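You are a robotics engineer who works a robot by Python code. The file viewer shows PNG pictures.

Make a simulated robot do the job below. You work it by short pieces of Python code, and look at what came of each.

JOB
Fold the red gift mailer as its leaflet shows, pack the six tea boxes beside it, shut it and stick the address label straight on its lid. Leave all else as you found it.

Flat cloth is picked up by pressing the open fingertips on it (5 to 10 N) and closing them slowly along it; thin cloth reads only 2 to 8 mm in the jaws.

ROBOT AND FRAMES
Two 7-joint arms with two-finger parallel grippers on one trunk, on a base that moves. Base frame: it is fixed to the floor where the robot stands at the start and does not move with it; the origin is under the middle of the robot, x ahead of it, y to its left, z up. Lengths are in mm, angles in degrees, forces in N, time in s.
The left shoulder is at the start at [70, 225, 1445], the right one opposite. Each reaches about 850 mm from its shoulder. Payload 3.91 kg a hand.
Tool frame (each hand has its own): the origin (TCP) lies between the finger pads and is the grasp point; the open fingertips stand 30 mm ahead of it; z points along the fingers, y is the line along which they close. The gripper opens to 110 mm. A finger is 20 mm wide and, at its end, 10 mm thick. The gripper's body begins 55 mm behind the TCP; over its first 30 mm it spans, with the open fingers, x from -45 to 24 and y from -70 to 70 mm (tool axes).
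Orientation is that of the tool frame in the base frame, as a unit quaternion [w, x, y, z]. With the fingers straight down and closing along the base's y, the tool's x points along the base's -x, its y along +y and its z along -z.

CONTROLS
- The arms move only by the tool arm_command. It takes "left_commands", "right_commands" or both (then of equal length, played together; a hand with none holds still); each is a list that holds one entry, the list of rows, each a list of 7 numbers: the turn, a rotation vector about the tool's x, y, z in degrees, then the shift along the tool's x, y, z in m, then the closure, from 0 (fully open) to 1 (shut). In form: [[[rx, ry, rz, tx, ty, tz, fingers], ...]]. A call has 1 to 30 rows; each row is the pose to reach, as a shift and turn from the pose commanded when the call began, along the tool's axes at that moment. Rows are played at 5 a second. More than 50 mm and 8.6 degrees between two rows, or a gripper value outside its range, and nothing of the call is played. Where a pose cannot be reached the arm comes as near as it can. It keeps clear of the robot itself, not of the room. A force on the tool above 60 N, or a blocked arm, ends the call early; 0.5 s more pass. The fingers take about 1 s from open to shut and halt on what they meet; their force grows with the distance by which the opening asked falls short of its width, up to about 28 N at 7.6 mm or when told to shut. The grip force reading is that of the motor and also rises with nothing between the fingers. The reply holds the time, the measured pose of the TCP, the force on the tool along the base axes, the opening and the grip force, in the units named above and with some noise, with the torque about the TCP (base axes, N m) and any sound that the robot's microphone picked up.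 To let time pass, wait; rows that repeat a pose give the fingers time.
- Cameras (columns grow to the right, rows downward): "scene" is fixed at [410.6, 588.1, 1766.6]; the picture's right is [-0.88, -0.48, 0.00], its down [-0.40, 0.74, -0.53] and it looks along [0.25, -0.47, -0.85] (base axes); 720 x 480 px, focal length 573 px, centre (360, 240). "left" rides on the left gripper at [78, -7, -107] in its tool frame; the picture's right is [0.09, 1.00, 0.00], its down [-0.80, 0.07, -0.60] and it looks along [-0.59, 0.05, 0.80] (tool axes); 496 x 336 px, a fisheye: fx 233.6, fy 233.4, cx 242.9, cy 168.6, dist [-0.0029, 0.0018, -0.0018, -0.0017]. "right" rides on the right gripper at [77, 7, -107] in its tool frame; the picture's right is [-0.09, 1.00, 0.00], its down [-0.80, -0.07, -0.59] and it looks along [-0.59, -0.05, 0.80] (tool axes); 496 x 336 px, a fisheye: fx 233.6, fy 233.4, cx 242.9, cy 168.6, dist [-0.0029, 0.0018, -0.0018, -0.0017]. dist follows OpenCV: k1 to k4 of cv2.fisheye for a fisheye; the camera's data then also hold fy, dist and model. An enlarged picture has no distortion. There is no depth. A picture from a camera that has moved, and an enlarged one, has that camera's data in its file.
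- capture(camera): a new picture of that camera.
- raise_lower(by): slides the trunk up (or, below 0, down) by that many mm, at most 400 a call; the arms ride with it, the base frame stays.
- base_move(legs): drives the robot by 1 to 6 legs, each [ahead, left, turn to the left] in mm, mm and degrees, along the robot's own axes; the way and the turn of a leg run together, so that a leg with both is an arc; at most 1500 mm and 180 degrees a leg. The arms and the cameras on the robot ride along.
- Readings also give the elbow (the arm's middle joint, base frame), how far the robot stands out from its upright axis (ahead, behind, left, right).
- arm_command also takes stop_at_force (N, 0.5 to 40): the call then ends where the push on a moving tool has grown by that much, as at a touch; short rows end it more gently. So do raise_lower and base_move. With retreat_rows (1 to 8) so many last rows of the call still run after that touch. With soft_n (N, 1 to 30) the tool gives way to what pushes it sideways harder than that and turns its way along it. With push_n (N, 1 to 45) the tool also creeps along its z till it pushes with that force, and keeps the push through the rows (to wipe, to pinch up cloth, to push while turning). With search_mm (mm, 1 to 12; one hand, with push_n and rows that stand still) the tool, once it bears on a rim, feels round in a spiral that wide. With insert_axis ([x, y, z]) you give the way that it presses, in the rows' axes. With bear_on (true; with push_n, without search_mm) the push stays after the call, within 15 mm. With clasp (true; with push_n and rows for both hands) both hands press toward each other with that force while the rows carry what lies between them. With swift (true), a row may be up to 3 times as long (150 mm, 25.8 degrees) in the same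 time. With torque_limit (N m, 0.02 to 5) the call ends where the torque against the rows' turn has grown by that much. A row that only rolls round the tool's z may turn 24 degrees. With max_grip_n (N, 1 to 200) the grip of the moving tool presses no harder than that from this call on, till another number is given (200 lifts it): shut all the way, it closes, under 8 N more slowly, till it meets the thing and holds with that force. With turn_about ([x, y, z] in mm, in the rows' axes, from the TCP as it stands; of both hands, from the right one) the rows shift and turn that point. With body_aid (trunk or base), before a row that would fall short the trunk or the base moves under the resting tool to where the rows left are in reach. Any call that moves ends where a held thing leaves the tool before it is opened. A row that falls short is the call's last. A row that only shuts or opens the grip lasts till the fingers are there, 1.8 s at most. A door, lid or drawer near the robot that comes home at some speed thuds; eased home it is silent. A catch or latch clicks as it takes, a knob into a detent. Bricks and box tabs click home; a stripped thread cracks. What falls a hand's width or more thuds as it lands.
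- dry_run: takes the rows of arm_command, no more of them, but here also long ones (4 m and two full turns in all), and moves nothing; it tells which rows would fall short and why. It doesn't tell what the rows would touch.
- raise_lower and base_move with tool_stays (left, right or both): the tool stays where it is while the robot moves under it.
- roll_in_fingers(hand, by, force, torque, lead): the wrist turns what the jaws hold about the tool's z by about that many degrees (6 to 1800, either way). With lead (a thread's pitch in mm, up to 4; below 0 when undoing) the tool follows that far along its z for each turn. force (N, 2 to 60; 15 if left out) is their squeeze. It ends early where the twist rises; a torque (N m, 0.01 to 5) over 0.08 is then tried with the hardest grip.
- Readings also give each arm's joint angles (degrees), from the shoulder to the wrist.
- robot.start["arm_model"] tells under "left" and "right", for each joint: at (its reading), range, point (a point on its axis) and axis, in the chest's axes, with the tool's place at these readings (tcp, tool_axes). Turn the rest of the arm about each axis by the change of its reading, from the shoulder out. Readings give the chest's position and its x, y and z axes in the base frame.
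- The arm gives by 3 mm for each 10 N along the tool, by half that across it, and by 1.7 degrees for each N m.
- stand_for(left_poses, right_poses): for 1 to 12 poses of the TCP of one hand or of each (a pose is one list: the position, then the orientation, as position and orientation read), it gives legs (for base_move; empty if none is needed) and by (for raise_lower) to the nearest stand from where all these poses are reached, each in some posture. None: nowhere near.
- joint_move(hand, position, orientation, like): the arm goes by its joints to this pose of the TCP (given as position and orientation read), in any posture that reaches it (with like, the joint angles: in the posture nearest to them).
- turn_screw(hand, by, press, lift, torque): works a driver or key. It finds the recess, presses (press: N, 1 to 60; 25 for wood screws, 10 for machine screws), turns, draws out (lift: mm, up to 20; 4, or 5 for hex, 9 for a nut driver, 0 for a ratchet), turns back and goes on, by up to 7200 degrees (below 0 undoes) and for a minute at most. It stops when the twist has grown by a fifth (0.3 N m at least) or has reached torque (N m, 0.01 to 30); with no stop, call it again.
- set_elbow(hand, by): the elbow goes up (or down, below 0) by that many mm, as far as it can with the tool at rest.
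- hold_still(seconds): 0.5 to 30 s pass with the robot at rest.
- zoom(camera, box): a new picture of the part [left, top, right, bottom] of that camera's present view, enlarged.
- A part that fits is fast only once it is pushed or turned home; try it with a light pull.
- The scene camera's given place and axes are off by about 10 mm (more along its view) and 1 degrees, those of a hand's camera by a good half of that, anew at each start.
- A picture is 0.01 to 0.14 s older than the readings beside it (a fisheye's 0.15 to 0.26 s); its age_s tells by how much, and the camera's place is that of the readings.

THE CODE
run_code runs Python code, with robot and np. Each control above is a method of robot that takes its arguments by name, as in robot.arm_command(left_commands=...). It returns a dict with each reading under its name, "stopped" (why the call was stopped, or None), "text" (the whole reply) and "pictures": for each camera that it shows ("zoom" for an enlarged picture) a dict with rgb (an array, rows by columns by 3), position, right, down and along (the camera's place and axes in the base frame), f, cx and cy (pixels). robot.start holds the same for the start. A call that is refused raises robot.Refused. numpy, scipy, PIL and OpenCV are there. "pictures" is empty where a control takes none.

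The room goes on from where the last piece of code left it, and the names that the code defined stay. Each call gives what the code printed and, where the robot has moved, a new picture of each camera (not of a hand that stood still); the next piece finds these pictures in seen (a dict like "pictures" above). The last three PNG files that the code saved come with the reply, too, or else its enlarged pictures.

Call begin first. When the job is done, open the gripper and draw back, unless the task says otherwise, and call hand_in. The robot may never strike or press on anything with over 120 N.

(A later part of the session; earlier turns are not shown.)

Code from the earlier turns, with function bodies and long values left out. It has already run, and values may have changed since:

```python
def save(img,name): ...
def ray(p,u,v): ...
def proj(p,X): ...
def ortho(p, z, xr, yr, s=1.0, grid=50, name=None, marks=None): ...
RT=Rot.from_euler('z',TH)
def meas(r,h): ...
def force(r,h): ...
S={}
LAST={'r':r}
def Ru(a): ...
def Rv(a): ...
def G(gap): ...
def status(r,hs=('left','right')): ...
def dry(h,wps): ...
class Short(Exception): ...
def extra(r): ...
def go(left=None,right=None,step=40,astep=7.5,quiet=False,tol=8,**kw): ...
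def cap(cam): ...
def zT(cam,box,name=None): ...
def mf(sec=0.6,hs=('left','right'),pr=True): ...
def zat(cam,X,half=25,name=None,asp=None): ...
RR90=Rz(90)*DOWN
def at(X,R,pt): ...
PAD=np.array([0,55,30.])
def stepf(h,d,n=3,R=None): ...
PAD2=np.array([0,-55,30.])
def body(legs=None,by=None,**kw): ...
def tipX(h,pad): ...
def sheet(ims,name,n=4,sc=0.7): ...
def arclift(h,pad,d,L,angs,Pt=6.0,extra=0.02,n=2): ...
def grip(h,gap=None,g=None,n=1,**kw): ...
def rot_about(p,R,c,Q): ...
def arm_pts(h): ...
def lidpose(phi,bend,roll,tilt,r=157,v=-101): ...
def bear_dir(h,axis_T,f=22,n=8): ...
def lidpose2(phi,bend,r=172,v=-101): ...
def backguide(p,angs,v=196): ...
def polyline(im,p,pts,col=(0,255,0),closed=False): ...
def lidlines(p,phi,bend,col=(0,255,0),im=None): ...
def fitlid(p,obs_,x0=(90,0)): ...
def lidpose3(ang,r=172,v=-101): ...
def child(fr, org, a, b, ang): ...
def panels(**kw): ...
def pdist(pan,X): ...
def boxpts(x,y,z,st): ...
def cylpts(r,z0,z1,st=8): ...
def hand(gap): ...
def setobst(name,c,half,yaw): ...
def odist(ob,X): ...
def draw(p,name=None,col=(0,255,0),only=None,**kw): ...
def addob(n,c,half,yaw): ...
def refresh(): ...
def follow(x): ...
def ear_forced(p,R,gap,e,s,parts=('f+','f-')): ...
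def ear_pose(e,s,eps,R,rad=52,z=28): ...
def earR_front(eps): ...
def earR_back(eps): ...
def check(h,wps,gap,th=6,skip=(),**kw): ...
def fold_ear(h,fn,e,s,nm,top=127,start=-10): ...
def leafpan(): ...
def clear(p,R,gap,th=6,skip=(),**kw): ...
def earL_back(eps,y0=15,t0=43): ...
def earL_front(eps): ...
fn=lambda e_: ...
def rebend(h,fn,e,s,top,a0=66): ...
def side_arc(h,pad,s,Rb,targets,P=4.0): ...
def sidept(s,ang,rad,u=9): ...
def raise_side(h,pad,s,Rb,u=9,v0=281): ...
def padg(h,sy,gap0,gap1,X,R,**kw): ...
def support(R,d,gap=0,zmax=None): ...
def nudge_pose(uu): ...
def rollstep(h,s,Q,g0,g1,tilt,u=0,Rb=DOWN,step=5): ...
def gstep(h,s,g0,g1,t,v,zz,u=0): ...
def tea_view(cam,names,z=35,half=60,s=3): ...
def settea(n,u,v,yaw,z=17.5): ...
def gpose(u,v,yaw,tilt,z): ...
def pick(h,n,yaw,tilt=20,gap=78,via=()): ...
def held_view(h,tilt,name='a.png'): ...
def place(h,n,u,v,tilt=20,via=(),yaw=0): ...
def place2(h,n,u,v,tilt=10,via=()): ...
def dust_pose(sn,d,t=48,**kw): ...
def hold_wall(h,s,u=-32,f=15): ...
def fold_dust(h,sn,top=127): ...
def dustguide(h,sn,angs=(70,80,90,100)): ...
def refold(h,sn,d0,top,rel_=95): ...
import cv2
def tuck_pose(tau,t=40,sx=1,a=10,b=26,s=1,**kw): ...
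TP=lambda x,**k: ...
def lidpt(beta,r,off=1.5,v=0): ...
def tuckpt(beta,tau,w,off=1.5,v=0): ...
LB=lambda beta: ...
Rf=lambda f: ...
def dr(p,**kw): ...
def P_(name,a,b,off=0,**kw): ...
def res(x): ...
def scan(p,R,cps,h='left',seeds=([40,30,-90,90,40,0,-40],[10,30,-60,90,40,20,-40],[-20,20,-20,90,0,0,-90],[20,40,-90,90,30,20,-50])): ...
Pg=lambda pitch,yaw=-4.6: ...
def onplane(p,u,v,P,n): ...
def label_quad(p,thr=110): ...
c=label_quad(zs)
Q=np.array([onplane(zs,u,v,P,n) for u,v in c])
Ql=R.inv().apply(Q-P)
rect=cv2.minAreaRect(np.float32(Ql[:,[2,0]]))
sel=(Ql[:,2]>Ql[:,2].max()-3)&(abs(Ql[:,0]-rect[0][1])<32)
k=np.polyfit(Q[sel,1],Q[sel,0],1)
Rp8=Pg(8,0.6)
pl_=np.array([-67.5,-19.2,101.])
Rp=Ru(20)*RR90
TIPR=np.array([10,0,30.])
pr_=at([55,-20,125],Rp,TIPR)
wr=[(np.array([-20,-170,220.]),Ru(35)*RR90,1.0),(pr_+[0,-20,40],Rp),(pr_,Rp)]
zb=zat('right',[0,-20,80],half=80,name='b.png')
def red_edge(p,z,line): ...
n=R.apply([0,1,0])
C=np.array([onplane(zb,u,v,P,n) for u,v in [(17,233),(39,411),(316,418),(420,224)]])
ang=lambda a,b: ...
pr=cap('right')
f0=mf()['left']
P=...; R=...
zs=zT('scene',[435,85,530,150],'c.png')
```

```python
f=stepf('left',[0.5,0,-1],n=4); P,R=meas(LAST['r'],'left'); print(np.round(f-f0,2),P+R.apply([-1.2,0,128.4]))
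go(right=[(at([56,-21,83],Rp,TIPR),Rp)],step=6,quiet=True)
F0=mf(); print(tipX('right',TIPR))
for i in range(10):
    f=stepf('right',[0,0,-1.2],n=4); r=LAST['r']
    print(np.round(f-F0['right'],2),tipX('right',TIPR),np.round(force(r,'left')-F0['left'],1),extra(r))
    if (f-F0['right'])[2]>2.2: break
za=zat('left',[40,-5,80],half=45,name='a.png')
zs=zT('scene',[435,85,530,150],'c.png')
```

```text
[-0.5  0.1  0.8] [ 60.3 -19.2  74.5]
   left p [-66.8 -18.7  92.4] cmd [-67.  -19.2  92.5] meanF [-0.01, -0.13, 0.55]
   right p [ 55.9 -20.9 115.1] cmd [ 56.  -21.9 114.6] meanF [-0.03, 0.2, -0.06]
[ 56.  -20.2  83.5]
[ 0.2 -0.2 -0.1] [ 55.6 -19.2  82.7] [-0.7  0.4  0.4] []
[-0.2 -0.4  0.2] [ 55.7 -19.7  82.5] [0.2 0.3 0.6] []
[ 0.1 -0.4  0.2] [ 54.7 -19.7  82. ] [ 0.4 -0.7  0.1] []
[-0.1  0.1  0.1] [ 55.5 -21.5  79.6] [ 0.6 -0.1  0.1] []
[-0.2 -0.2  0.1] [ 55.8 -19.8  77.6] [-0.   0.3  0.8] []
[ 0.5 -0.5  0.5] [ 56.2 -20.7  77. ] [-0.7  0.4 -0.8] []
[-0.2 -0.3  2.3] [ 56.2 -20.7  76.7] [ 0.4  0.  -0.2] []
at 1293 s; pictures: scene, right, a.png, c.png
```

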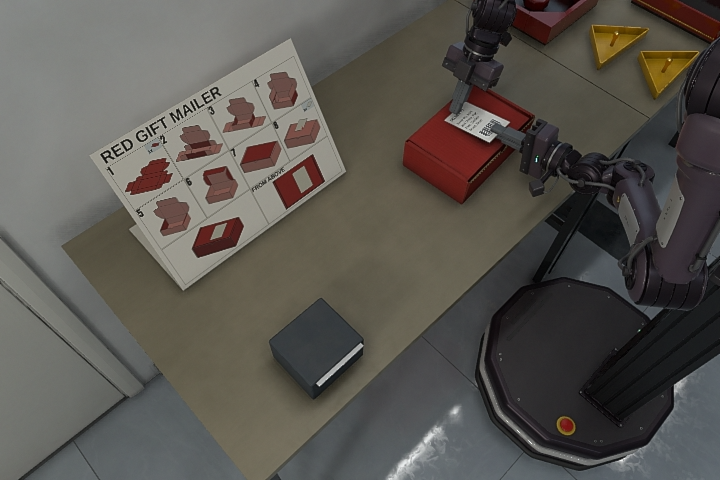

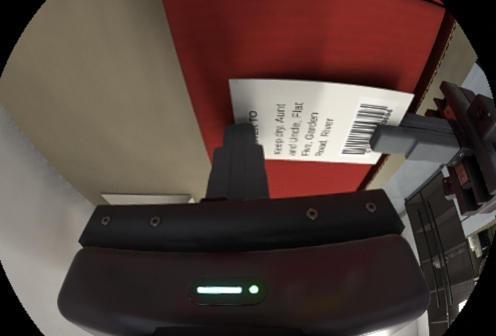

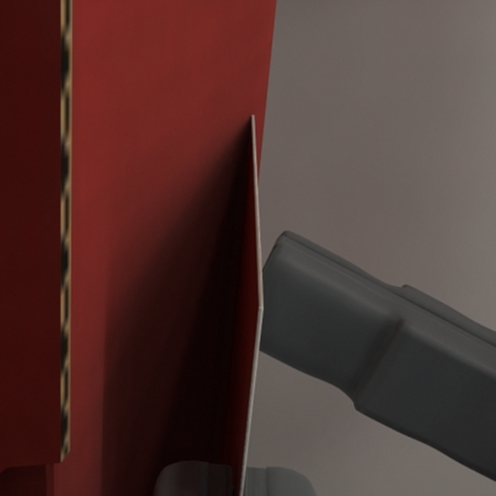

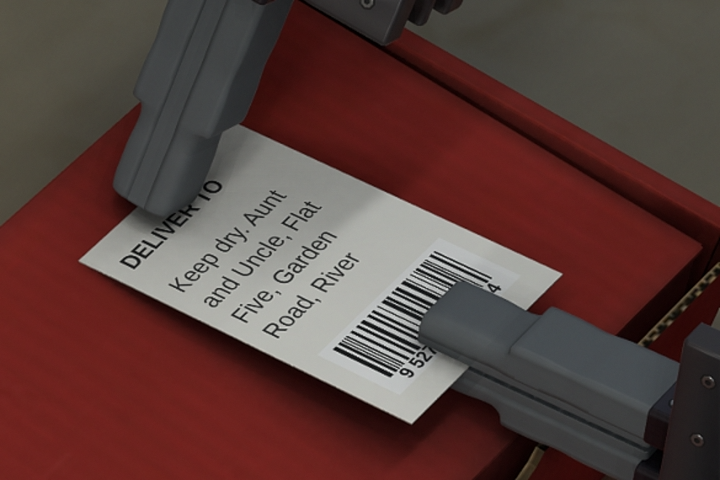

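```python
f=stepf('right',[0,0,-0.7],n=4); print(np.round(f-F0['right'],2))
p=S['left'][0]+[0,0,1.2]
try:
    r=go(left=[(p,Rp8,G(6))]*6,max_grip_n=200)
except Short as e: print(e)
F=mf()
za=zat('left',[10,-5,85],half=60,name='a.png')
for d in (5,5,5,6):
    f=stepf('left',Rp8.apply([0,0,-d]),n=3); r=LAST['r']
    print(np.round(f-F0['left'],2),np.round(force(r,'right')-F0['right'],1),extra(r))
    if np.linalg.norm(f-F0['left'])>3: break
zb=zat('right',[0,-20,80],half=80,name='b.png')
zs=zT('scene',[435,85,530,150],'c.png')
```

```text
[-0.4 -0.2  4.4]
 left: p=[-66.1 -18.6  92.6] err=[ 0.9  0.6 -1.1] aerr=0.2 F=[0.6 0.5 0.1] gap=6.0 gf=0.2 j=[-15   9 -55  86  61   8 -76]
   left p [-66.1 -18.6  92.7] cmd [-67.  -19.2  93.7] meanF [-0.3, 0.0, -0.36]
   right p [ 56.  -22.1 108.9] cmd [ 56.  -21.9 105.5] meanF [-0.05, -0.45, 4.29]
[ 0.   0.2 -1.1] [0.3 0.1 4.7] []
[-0.2  0.3 -1. ] [ 0.6 -0.9  4. ] []
[ 0.2 -0.1 -0.8] [ 0.4 -0.9  3.8] []
[ 0.1 -0.1 -0.3] [ 0.5 -1.   2.4] []
at 1300 s; pictures: scene, left, a.png, b.png, c.png
```

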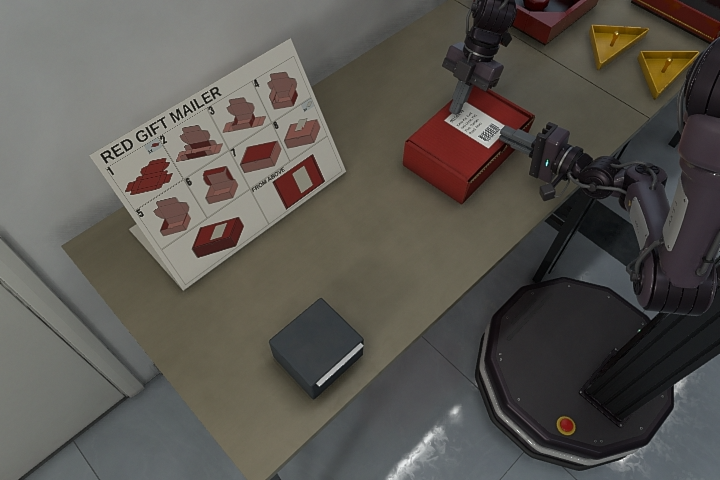

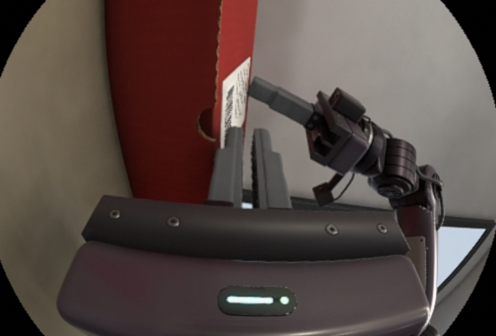

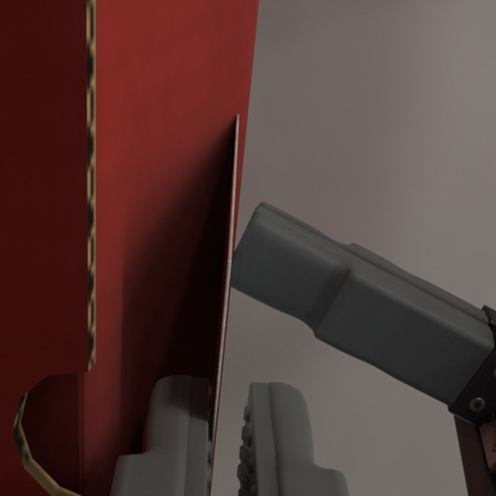

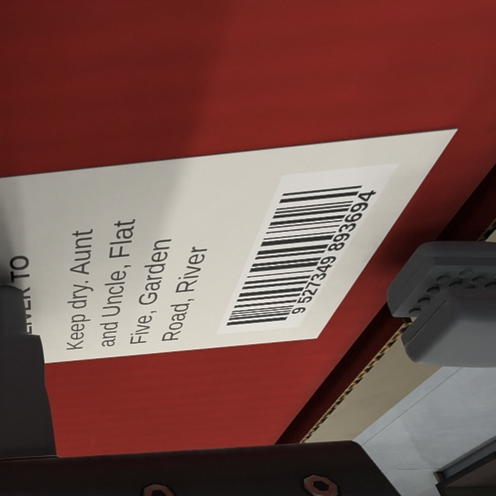

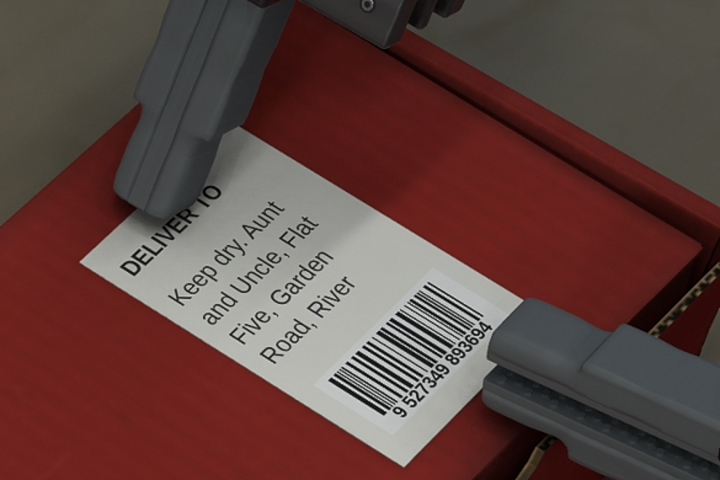

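```python
go(left=[(S['left'][0]+[-15,0,12],),(np.array([-150,90,160.]),Pg(12,-5),G(40))],step=12)
def press_at(u,v,F=8,R=Rp,tip=TIPR):
    zl_=76.3+(u-60)*0.03
    go(right=[(at([u,v,zl_+12],R,tip),R)],step=10,quiet=True)
    go(right=[(at([u,v,zl_+2],R,tip),R)],step=4,quiet=True)
    f=np.zeros(3)
    for i in range(8):
        dz=2.0 if f[2]<1 else float(np.clip((F-f[2])*0.3+0.2,0.5,2.2))
        f=stepf('right',[0,0,-dz],n=3)-F0['right']
        if extra(LAST['r']): print('  >>',extra(LAST['r']))
        if f[2]>F-1: break
    r=robot.hold_still(seconds=1.0); LAST['r']=r
    print((u,v),'F',np.round(RT.inv().apply(r['right_mean force']),1),'tip',tipX('right',tip),extra(r))
    go(right=[(at([u,v,zl_+12],R,tip),R)],step=5,quiet=True)
f=stepf('right',[0,0,-1.8],n=6); print(f,extra(LAST['r']))
go(right=[(S['right'][0]+[0,0,18],)],step=5,quiet=True)
press_at(3,-20,10)
press_at(-38,-20,10)
zs=zT('scene',[415,75,545,175],'c.png')
```

```text
left: p=[-150.4   91.4  160.7] err=[-0.4  1.4  0.7] aerr=0.4 F=[ 0.3 -0.  -0.1] gap=39.8 gf=0.1 j=[-32  40 -56 118  64   4 -75]
[-0.6 -0.8  4.8] []
(3, -20) F [-0.8 -0.3 10.3] tip [  2.7 -18.8  75. ] []
(-38, -20) F [-1.3 -1.4 10.6] tip [-39.3 -19.4  73.2] []
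at 1323 s; pictures: scene, right, left, c.png
```

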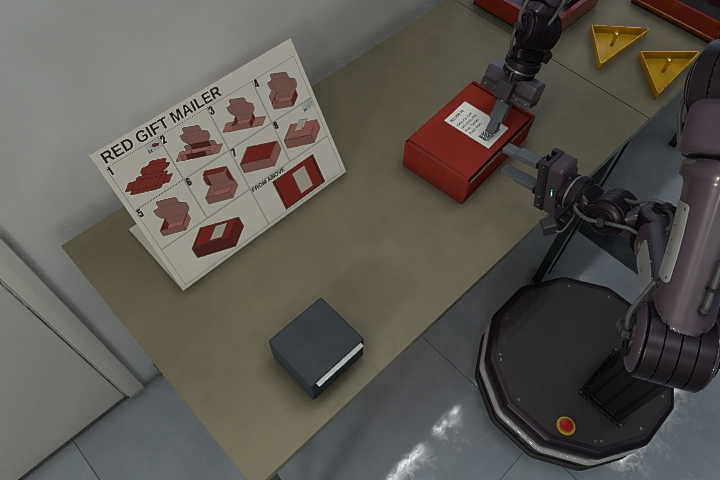

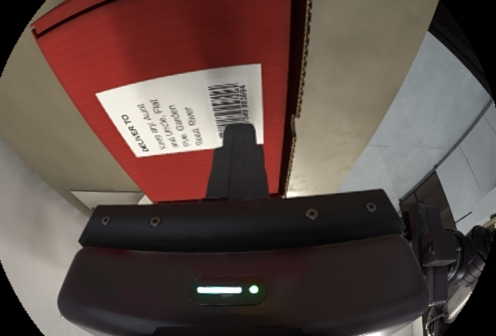

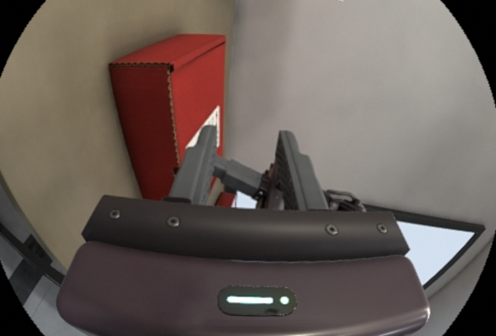

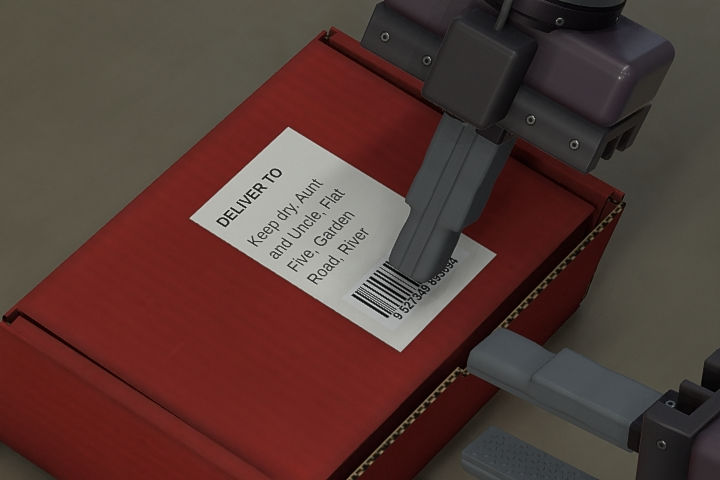

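```python
for u,v in ((-40,-48),(3,-48),(46,-48),(46,-20),(46,7),(3,7),(-40,7)):
    press_at(u,v,10)
go(right=[(at([0,-50,170],Rp,TIPR),Rp)],step=15)
zs=zT('scene',[395,70,545,210],'c.png'); ortho(zs,74.5,(-110,110),(-150,150),s=3,grid=50,name='b.png')
pr=cap('right'); ortho(pr,74.5,(-110,110),(-150,150),s=3,grid=50,name='a.png')
```

```text
(-40, -48) F [-0.4 -0.4 10. ] tip [-39.8 -46.3  71.7] []
(3, -48) F [-2.1 -1.3 10.9] tip [  2.6 -46.7  74.5] []
(46, -48) F [ 0.1 -1.3  9.7] tip [ 46.1 -47.9  74.6] []
(46, -20) F [-0.7 -0.9  9.9] tip [ 45.8 -17.9  76.4] []
(46, 7) F [-1.3 -0.7 10.3] tip [46.1  7.8 75. ] []
(3, 7) F [-1.6 -2.6 10.5] tip [ 3.3  5.5 74. ] []
(-40, 7) F [-0.9 -0.5  9.6] tip [-39.9   6.8  72.4] []
 right: p=[ -1.7 -51.2 201.6] err=[-1.7 -0.3 -0. ] aerr=0.3 F=[-0.  -0.4 -0.1] gap=0.0 gf=21.8 j=[ 70  21 -81  87 -73  -8  56]
at 1383 s; pictures: scene, right, c.png, b.png, a.png
```

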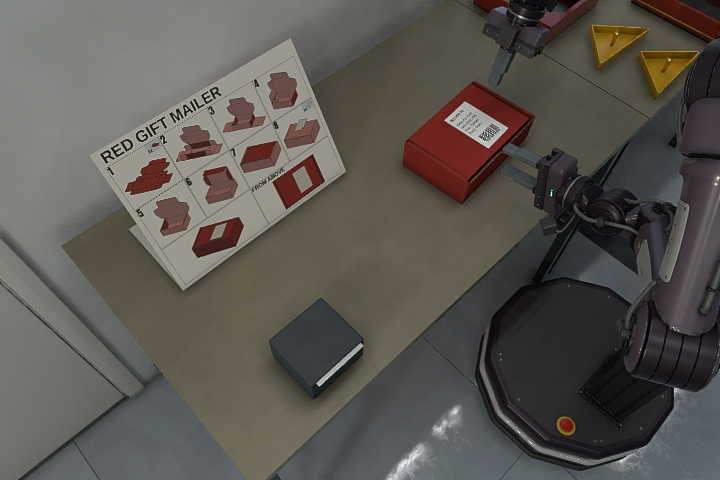

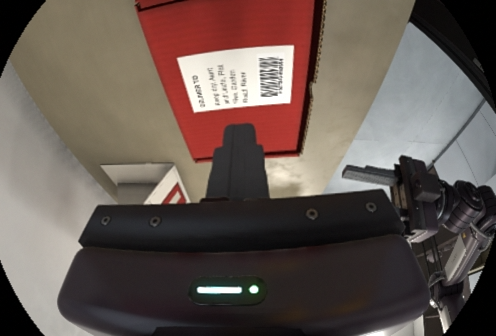

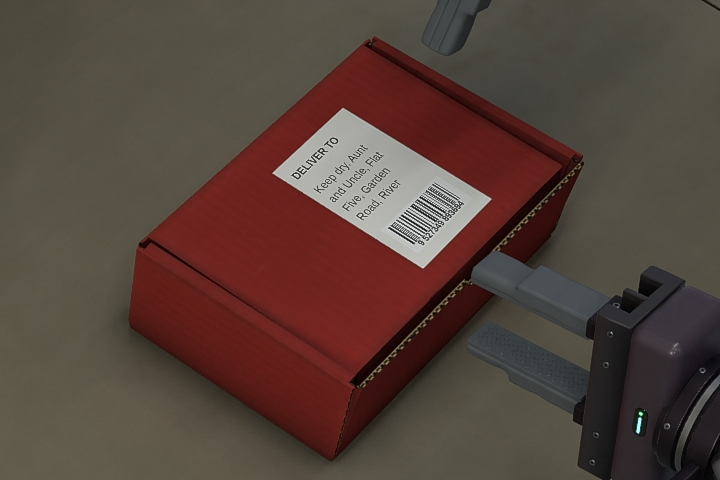

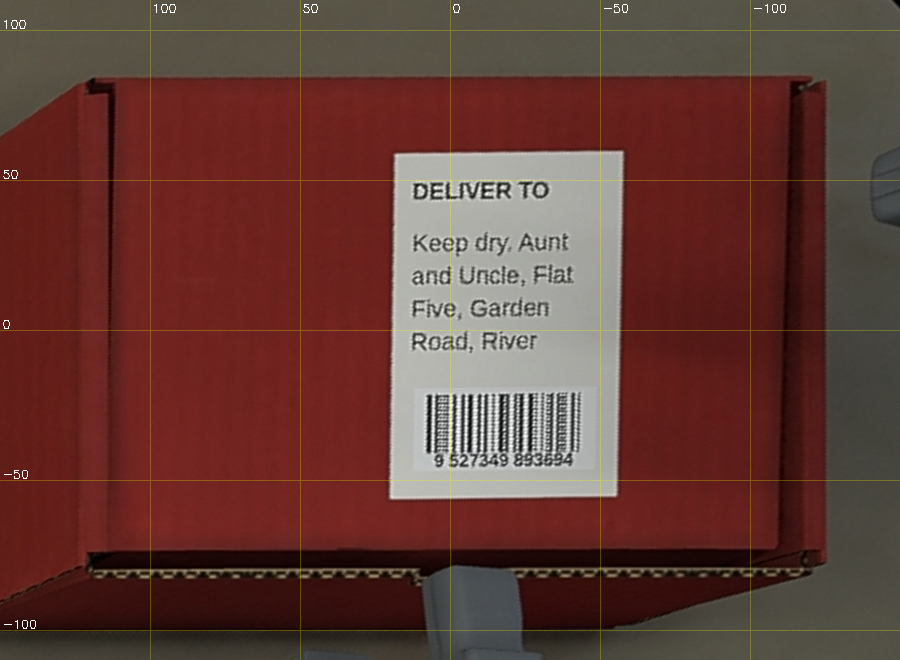

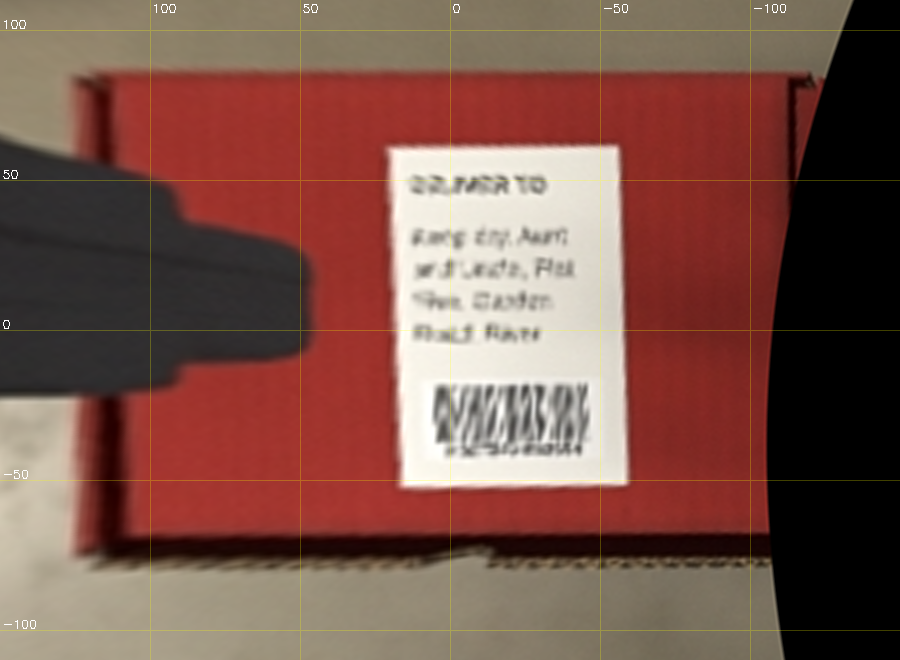

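```python
def lab_meas():
    zs=zT('scene',[425,75,540,165])
    P0=np.array([0,0,74.5]); n=np.array([-0.03,0,1]); n/=np.linalg.norm(n)
    c=label_quad(zs); Q=np.array([onplane(zs,u,v,P0,n) for u,v in c])
    rect=cv2.minAreaRect(np.float32(Q[:,:2]))
    # box back and right outer edges (red against table)
    g=zs['rgb'].astype(float); red=(g[...,0]-g[...,1])>22
    out=[]
    for v in np.arange(-100,60,8.):
        us=np.arange(70,95,0.1); X=np.c_[us,np.full_like(us,v),np.full_like(us,76.)]
        uv=np.array([np.ravel(proj(zs,x)) for x in X]); k=red[np.round(uv[:,1]).astype(int).clip(0,479),np.round(uv[:,0]).astype(int).clip(0,719)]
        out.append((v,us[k].max()))
    out=np.array(out); kb=np.polyfit(out[:,0],out[:,1],1)
    out=[]
    for u in np.arange(-60,70,8.):
        vs=np.arange(-135,-115,0.1); X=np.c_[np.full_like(vs,u),vs,np.full_like(vs,77.)]
        uv=np.array([np.ravel(proj(zs,x)) for x in X]); k=red[np.round(uv[:,1]).astype(int).clip(0,479),np.round(uv[:,0]).astype(int).clip(0,719)]
        if k.any(): out.append((u,vs[k].min()))
    out=np.array(out); kr=np.polyfit(out[:,0],out[:,1],1)
    print('label',np.round(rect[0],1),np.round(rect[1],1),round(rect[2],2),'| back edge',round(kb[1],1),round(-np.degrees(kb[0]),2),'| right edge',round(kr[1],1),round(np.degrees(kr[0]),2),'| rel',round(kb[1]-rect[0][0],1),round(rect[0][1]-kr[1],1))
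    return zs
go(left=[(np.array([-200,170,170.]),Pg(12,-5))],step=15,quiet=True)
go(right=[(at([-10,-110,170],Rp,TIPR),Rp)],step=15,quiet=True)
z0=lab_meas()
go(right=[(at([3,-20,100],Rp,TIPR),Rp),(at([3,-20,78],Rp,TIPR),Rp)],step=8,quiet=True)
for i in range(8):
    f=stepf('right',[0,0,-0.9],n=3)-F0['right']; print(np.round(f,1))
    if f[2]>1.8: break
for i in range(3):
    f=stepf('right',[-1.5,0,-0.05],n=3)-F0['right']; print('rub',np.round(f,1),tipX('right',TIPR))
go(right=[(S['right'][0]+[0,0,15],)],step=5,quiet=True)
go(right=[(at([-10,-110,170],Rp,TIPR),Rp)],step=15,quiet=True)
z1=lab_meas(); save(np.hstack([z0['rgb'],z1['rgb']]),'a.png')
```

```text
label [  1.4 -18.4] [113.7  76. ] 0.62 | back edge 83.7 0.16 | right edge -122.5 0.04 | rel 82.3 104.1
[ 0.  -0.4  0. ]
[-0.1  0.   0. ]
[ 0.1  0.1 -0. ]
[-0.3 -0.2 -0. ]
[-0.3 -0.7  1.5]
[-0.  -0.6  1.4]
[ 0.3 -1.8  3.9]
rub [ 0.8 -1.3  4.3] [  3.2 -20.3  74.9]
rub [ 1.9 -0.1  3.5] [ -0.1 -19.3  73.7]
rub [ 1.5 -0.2  3.8] [ -0.  -21.   74.5]
label [  1.3 -18.4] [113.7  76.1] 0.61 | back edge 83.6 0.09 | right edge -122.5 0.04 | rel 82.3 104.1
at 1403 s; pictures: scene, right, left, a.png
```

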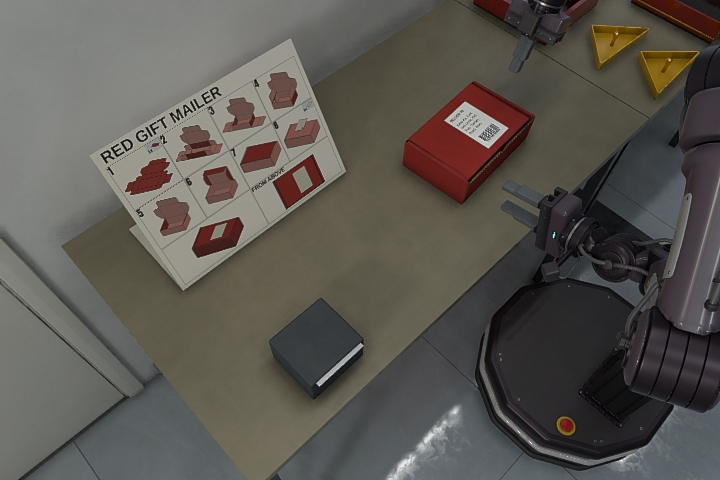

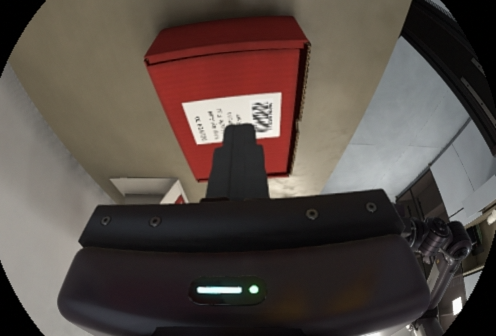

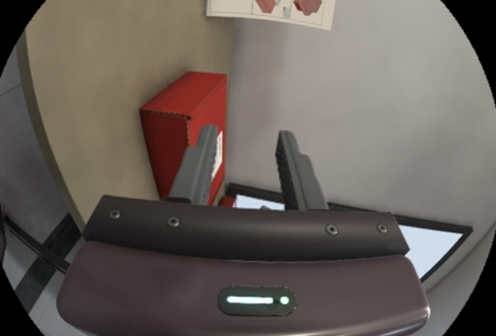

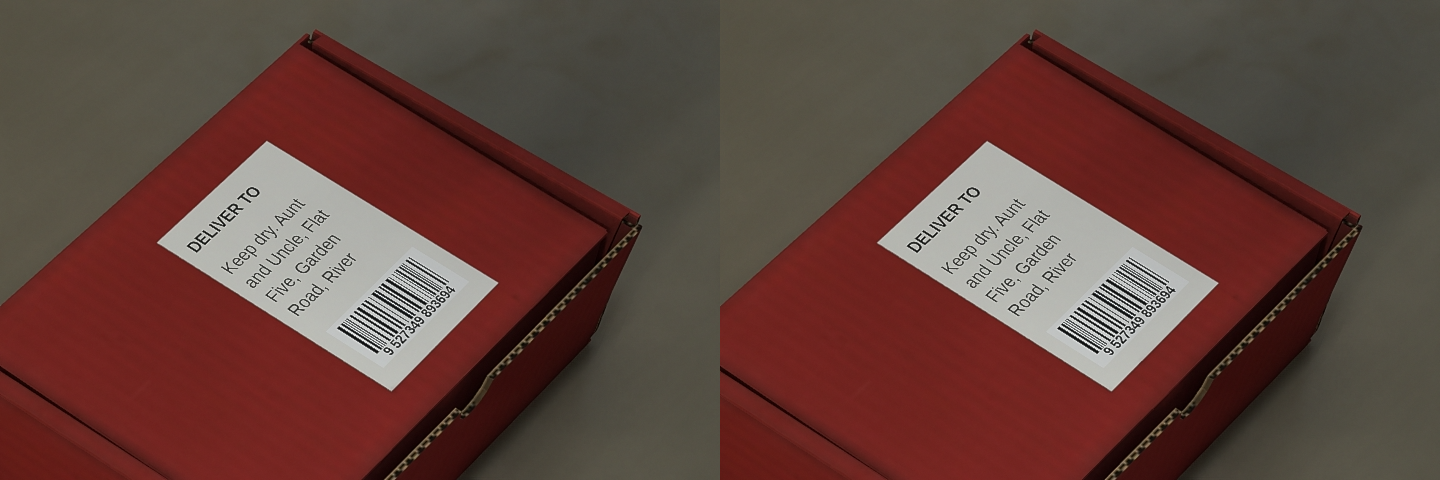

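```python
Rt=Rv(-15)*RR90
fwp=PAD if Rt.apply([0,1,0])[0]>0 else PAD2
wps=[(at([-40,-19,170],Rt,fwp),Rt,0.0),(at([-40,-19,95],Rt,fwp),Rt),(at([-40,-19,77],Rt,fwp),Rt)]
check('right',wps[:2],110); print(dry('right',wps)); print(meas(LAST['r'],'left')[0])
go(right=wps[:2],step=12,astep=5,quiet=True); go(right=wps[2:],step=4,quiet=True)
fr=mf(hs=('right',))['right']
for i in range(9):
    f=stepf('right',[0,0,-0.8],n=4)-fr; print(np.round(f,1))
    if f[2]>1.6: break
for i in range(5):
    f=stepf('right',[1.3,0,0.04],n=4)-fr; print('rub',np.round(f,1),tipX('right',fwp),extra(LAST['r']))
    if abs(f[0])>5: break
go(right=[(S['right'][0]+[0,0,15],)],step=5,quiet=True)
go(right=[(S['right'][0]+[0,0,80],),(np.array([-120,-200,230.]),Ru(20)*RR90)],step=15,quiet=True)
z2=lab_meas(); save(np.hstack([z1['rgb'],z2['rgb']]),'a.png')
```

```text
check right {}
every row is in reach
[-200.4  171.1  169.8]
   right p [-101.7  -19.8   91.5] cmd [-100.9  -19.    91.7] meanF [-0.29, -0.14, 0.23]
[0.5 0.3 0.3]
[0.2 0.1 0.1]
[ 0.1  0.6 -0.1]
[ 0.3  0.1 -0.4]
[ 0.4 -0.2  0. ]
[ 0.1 -0.1  0.4]
[ 0.3 -0.   1.1]
[ 0.2 -0.1  3.2]
rub [-2.  -0.8  4.5] [-39.8 -18.7  73.1] []
rub [-2.2 -0.2  4.6] [-38.9 -18.   71.4] []
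rub [-1.7  0.1  4.1] [-38.  -18.5  73. ] []
rub [-2.   0.4  4.5] [-36.4 -17.9  74.5] []
rub [-1.7  0.2  3.9] [-35.7 -18.5  74.3] []
label [  1.3 -18.4] [113.7  76. ] 0.6 | back edge 83.7 0.1 | right edge -122.6 0.04 | rel 82.4 104.2
at 1431 s; pictures: scene, right, a.png
```

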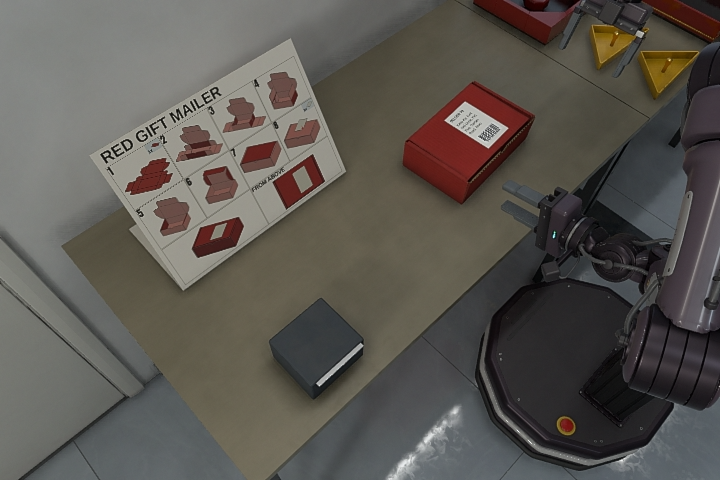

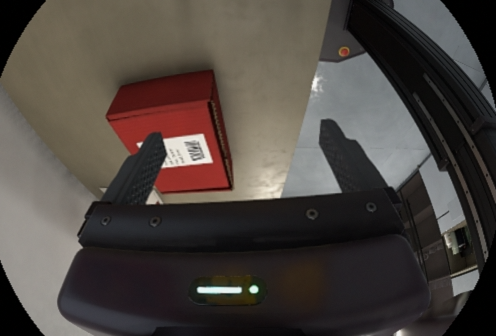

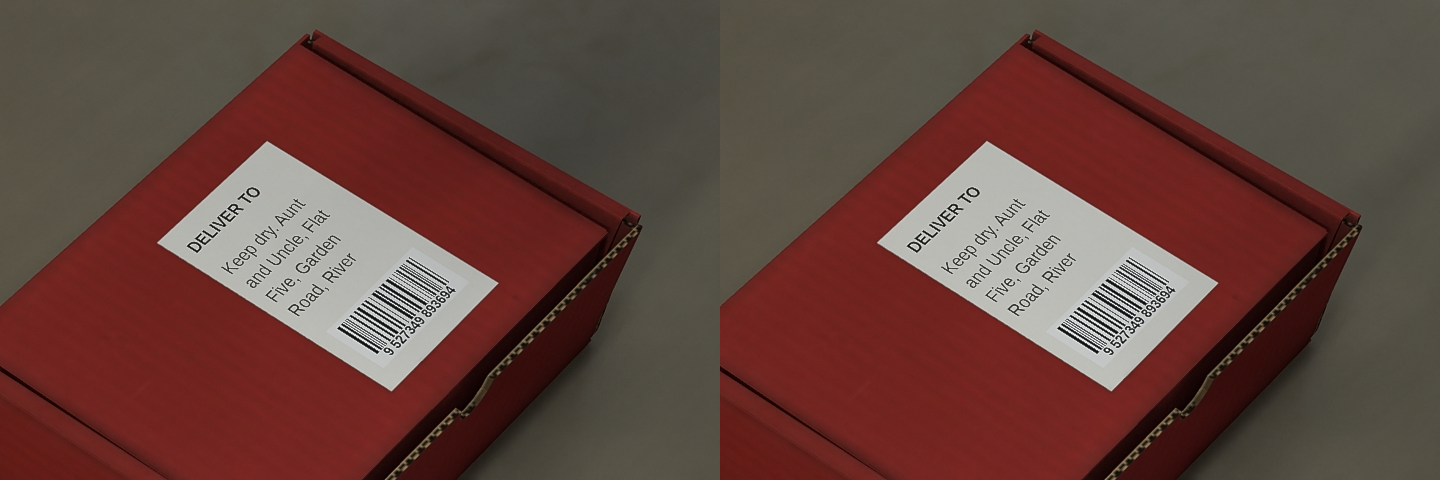

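```python
go(left=[(np.array([-215,190,200.]),Pg(15,-5),0.0)]*5,right=[(np.array([-140,-200,260.]),Ru(20)*RR90,0.0)]*5,step=15)
body(legs=[[-130,40,0]])
r=robot.hold_still(seconds=15); LAST['r']=r; print(extra(r)); status(r)
z3=lab_meas()
ps=cap('scene'); p0=robot.start['pictures']['scene']['rgb']
save(np.vstack([p0,ps['rgb']]),'a.png')
zs=zT('scene',[395,70,545,210],'b.png')
za=zat('right',[0,0,60],half=150,name='c.png')
```

```text
left: p=[-214.1  189.3  200.4] err=[ 0.9 -0.7  0.4] aerr=0.2 F=[ 0.  -0.1 -0.2] gap=109.8 gf=0.1 j=[-48  64 -55 129  77   8 -62]
 right: p=[-140.6 -199.2  259.9] err=[-0.6  0.8 -0.1] aerr=0.2 F=[-0.4 -0.6 -1.5] gap=109.7 gf=0.1 j=[  94   61 -104  132  -62    2   66]
[] None [12.4, -128.6, -17.5] [-599.     2.9  549.2]
 left: p=[-342.3  240.1  199.2] err=[0. 0. 0.] aerr=0.0 F=[0.9 0.3 0.4] gap=109.8 gf=0.0 j=[-48  64 -54 129  77   8 -62]
 right: p=[-267.6 -149.7  259.1] err=[0. 0. 0.] aerr=0.0 F=[0.2 0.  0.2] gap=109.7 gf=0.1 j=[  94   61 -104  132  -62    2   66]
[]
 left: p=[-342.7  239.7  198. ] err=[-0.4 -0.4 -1.2] aerr=0.2 F=[ 1.   0.2 -0.4] gap=109.8 gf=0.1 j=[-48  64 -54 129  77   8 -62]
 right: p=[-267.2 -150.   258.9] err=[ 0.4 -0.3 -0.2] aerr=0.2 F=[ 0.5 -0.2 -0.6] gap=109.7 gf=0.2 j=[  94   61 -104  132  -62    2   66]
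label [  1.3 -18.4] [113.7  76. ] 0.58 | back edge 83.7 0.1 | right edge -122.6 0.04 | rel 82.4 104.2
at 1450 s; pictures: scene, right, left, a.png, b.png, c.png
```

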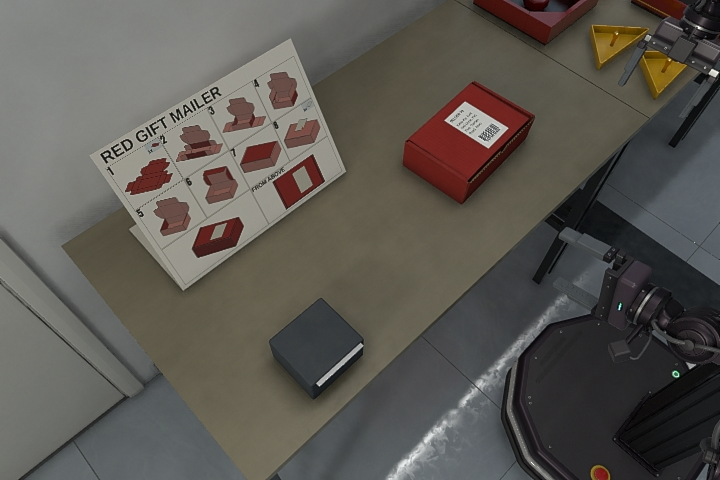

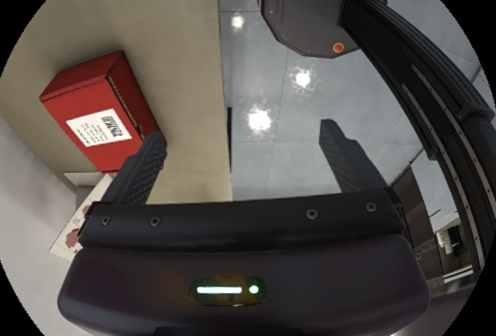

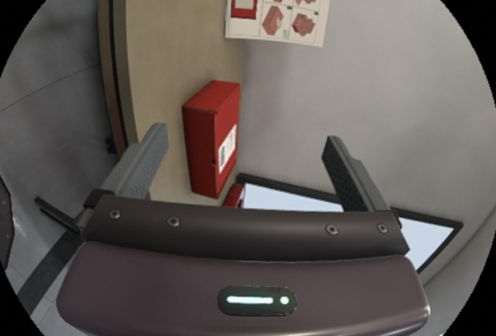

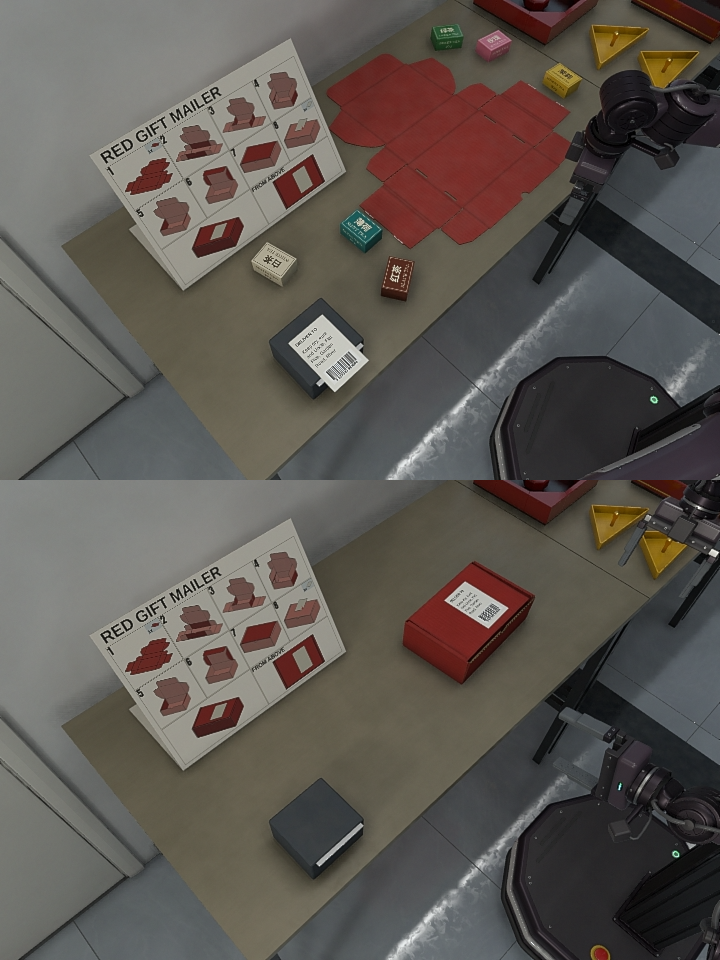

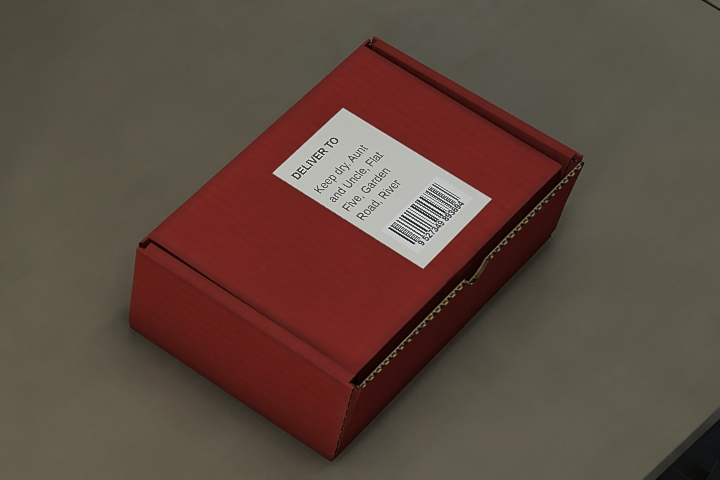

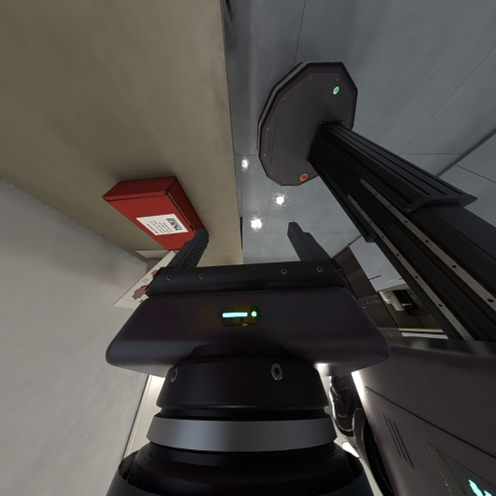

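Request:
hand_in()

```text
Handed in.
```

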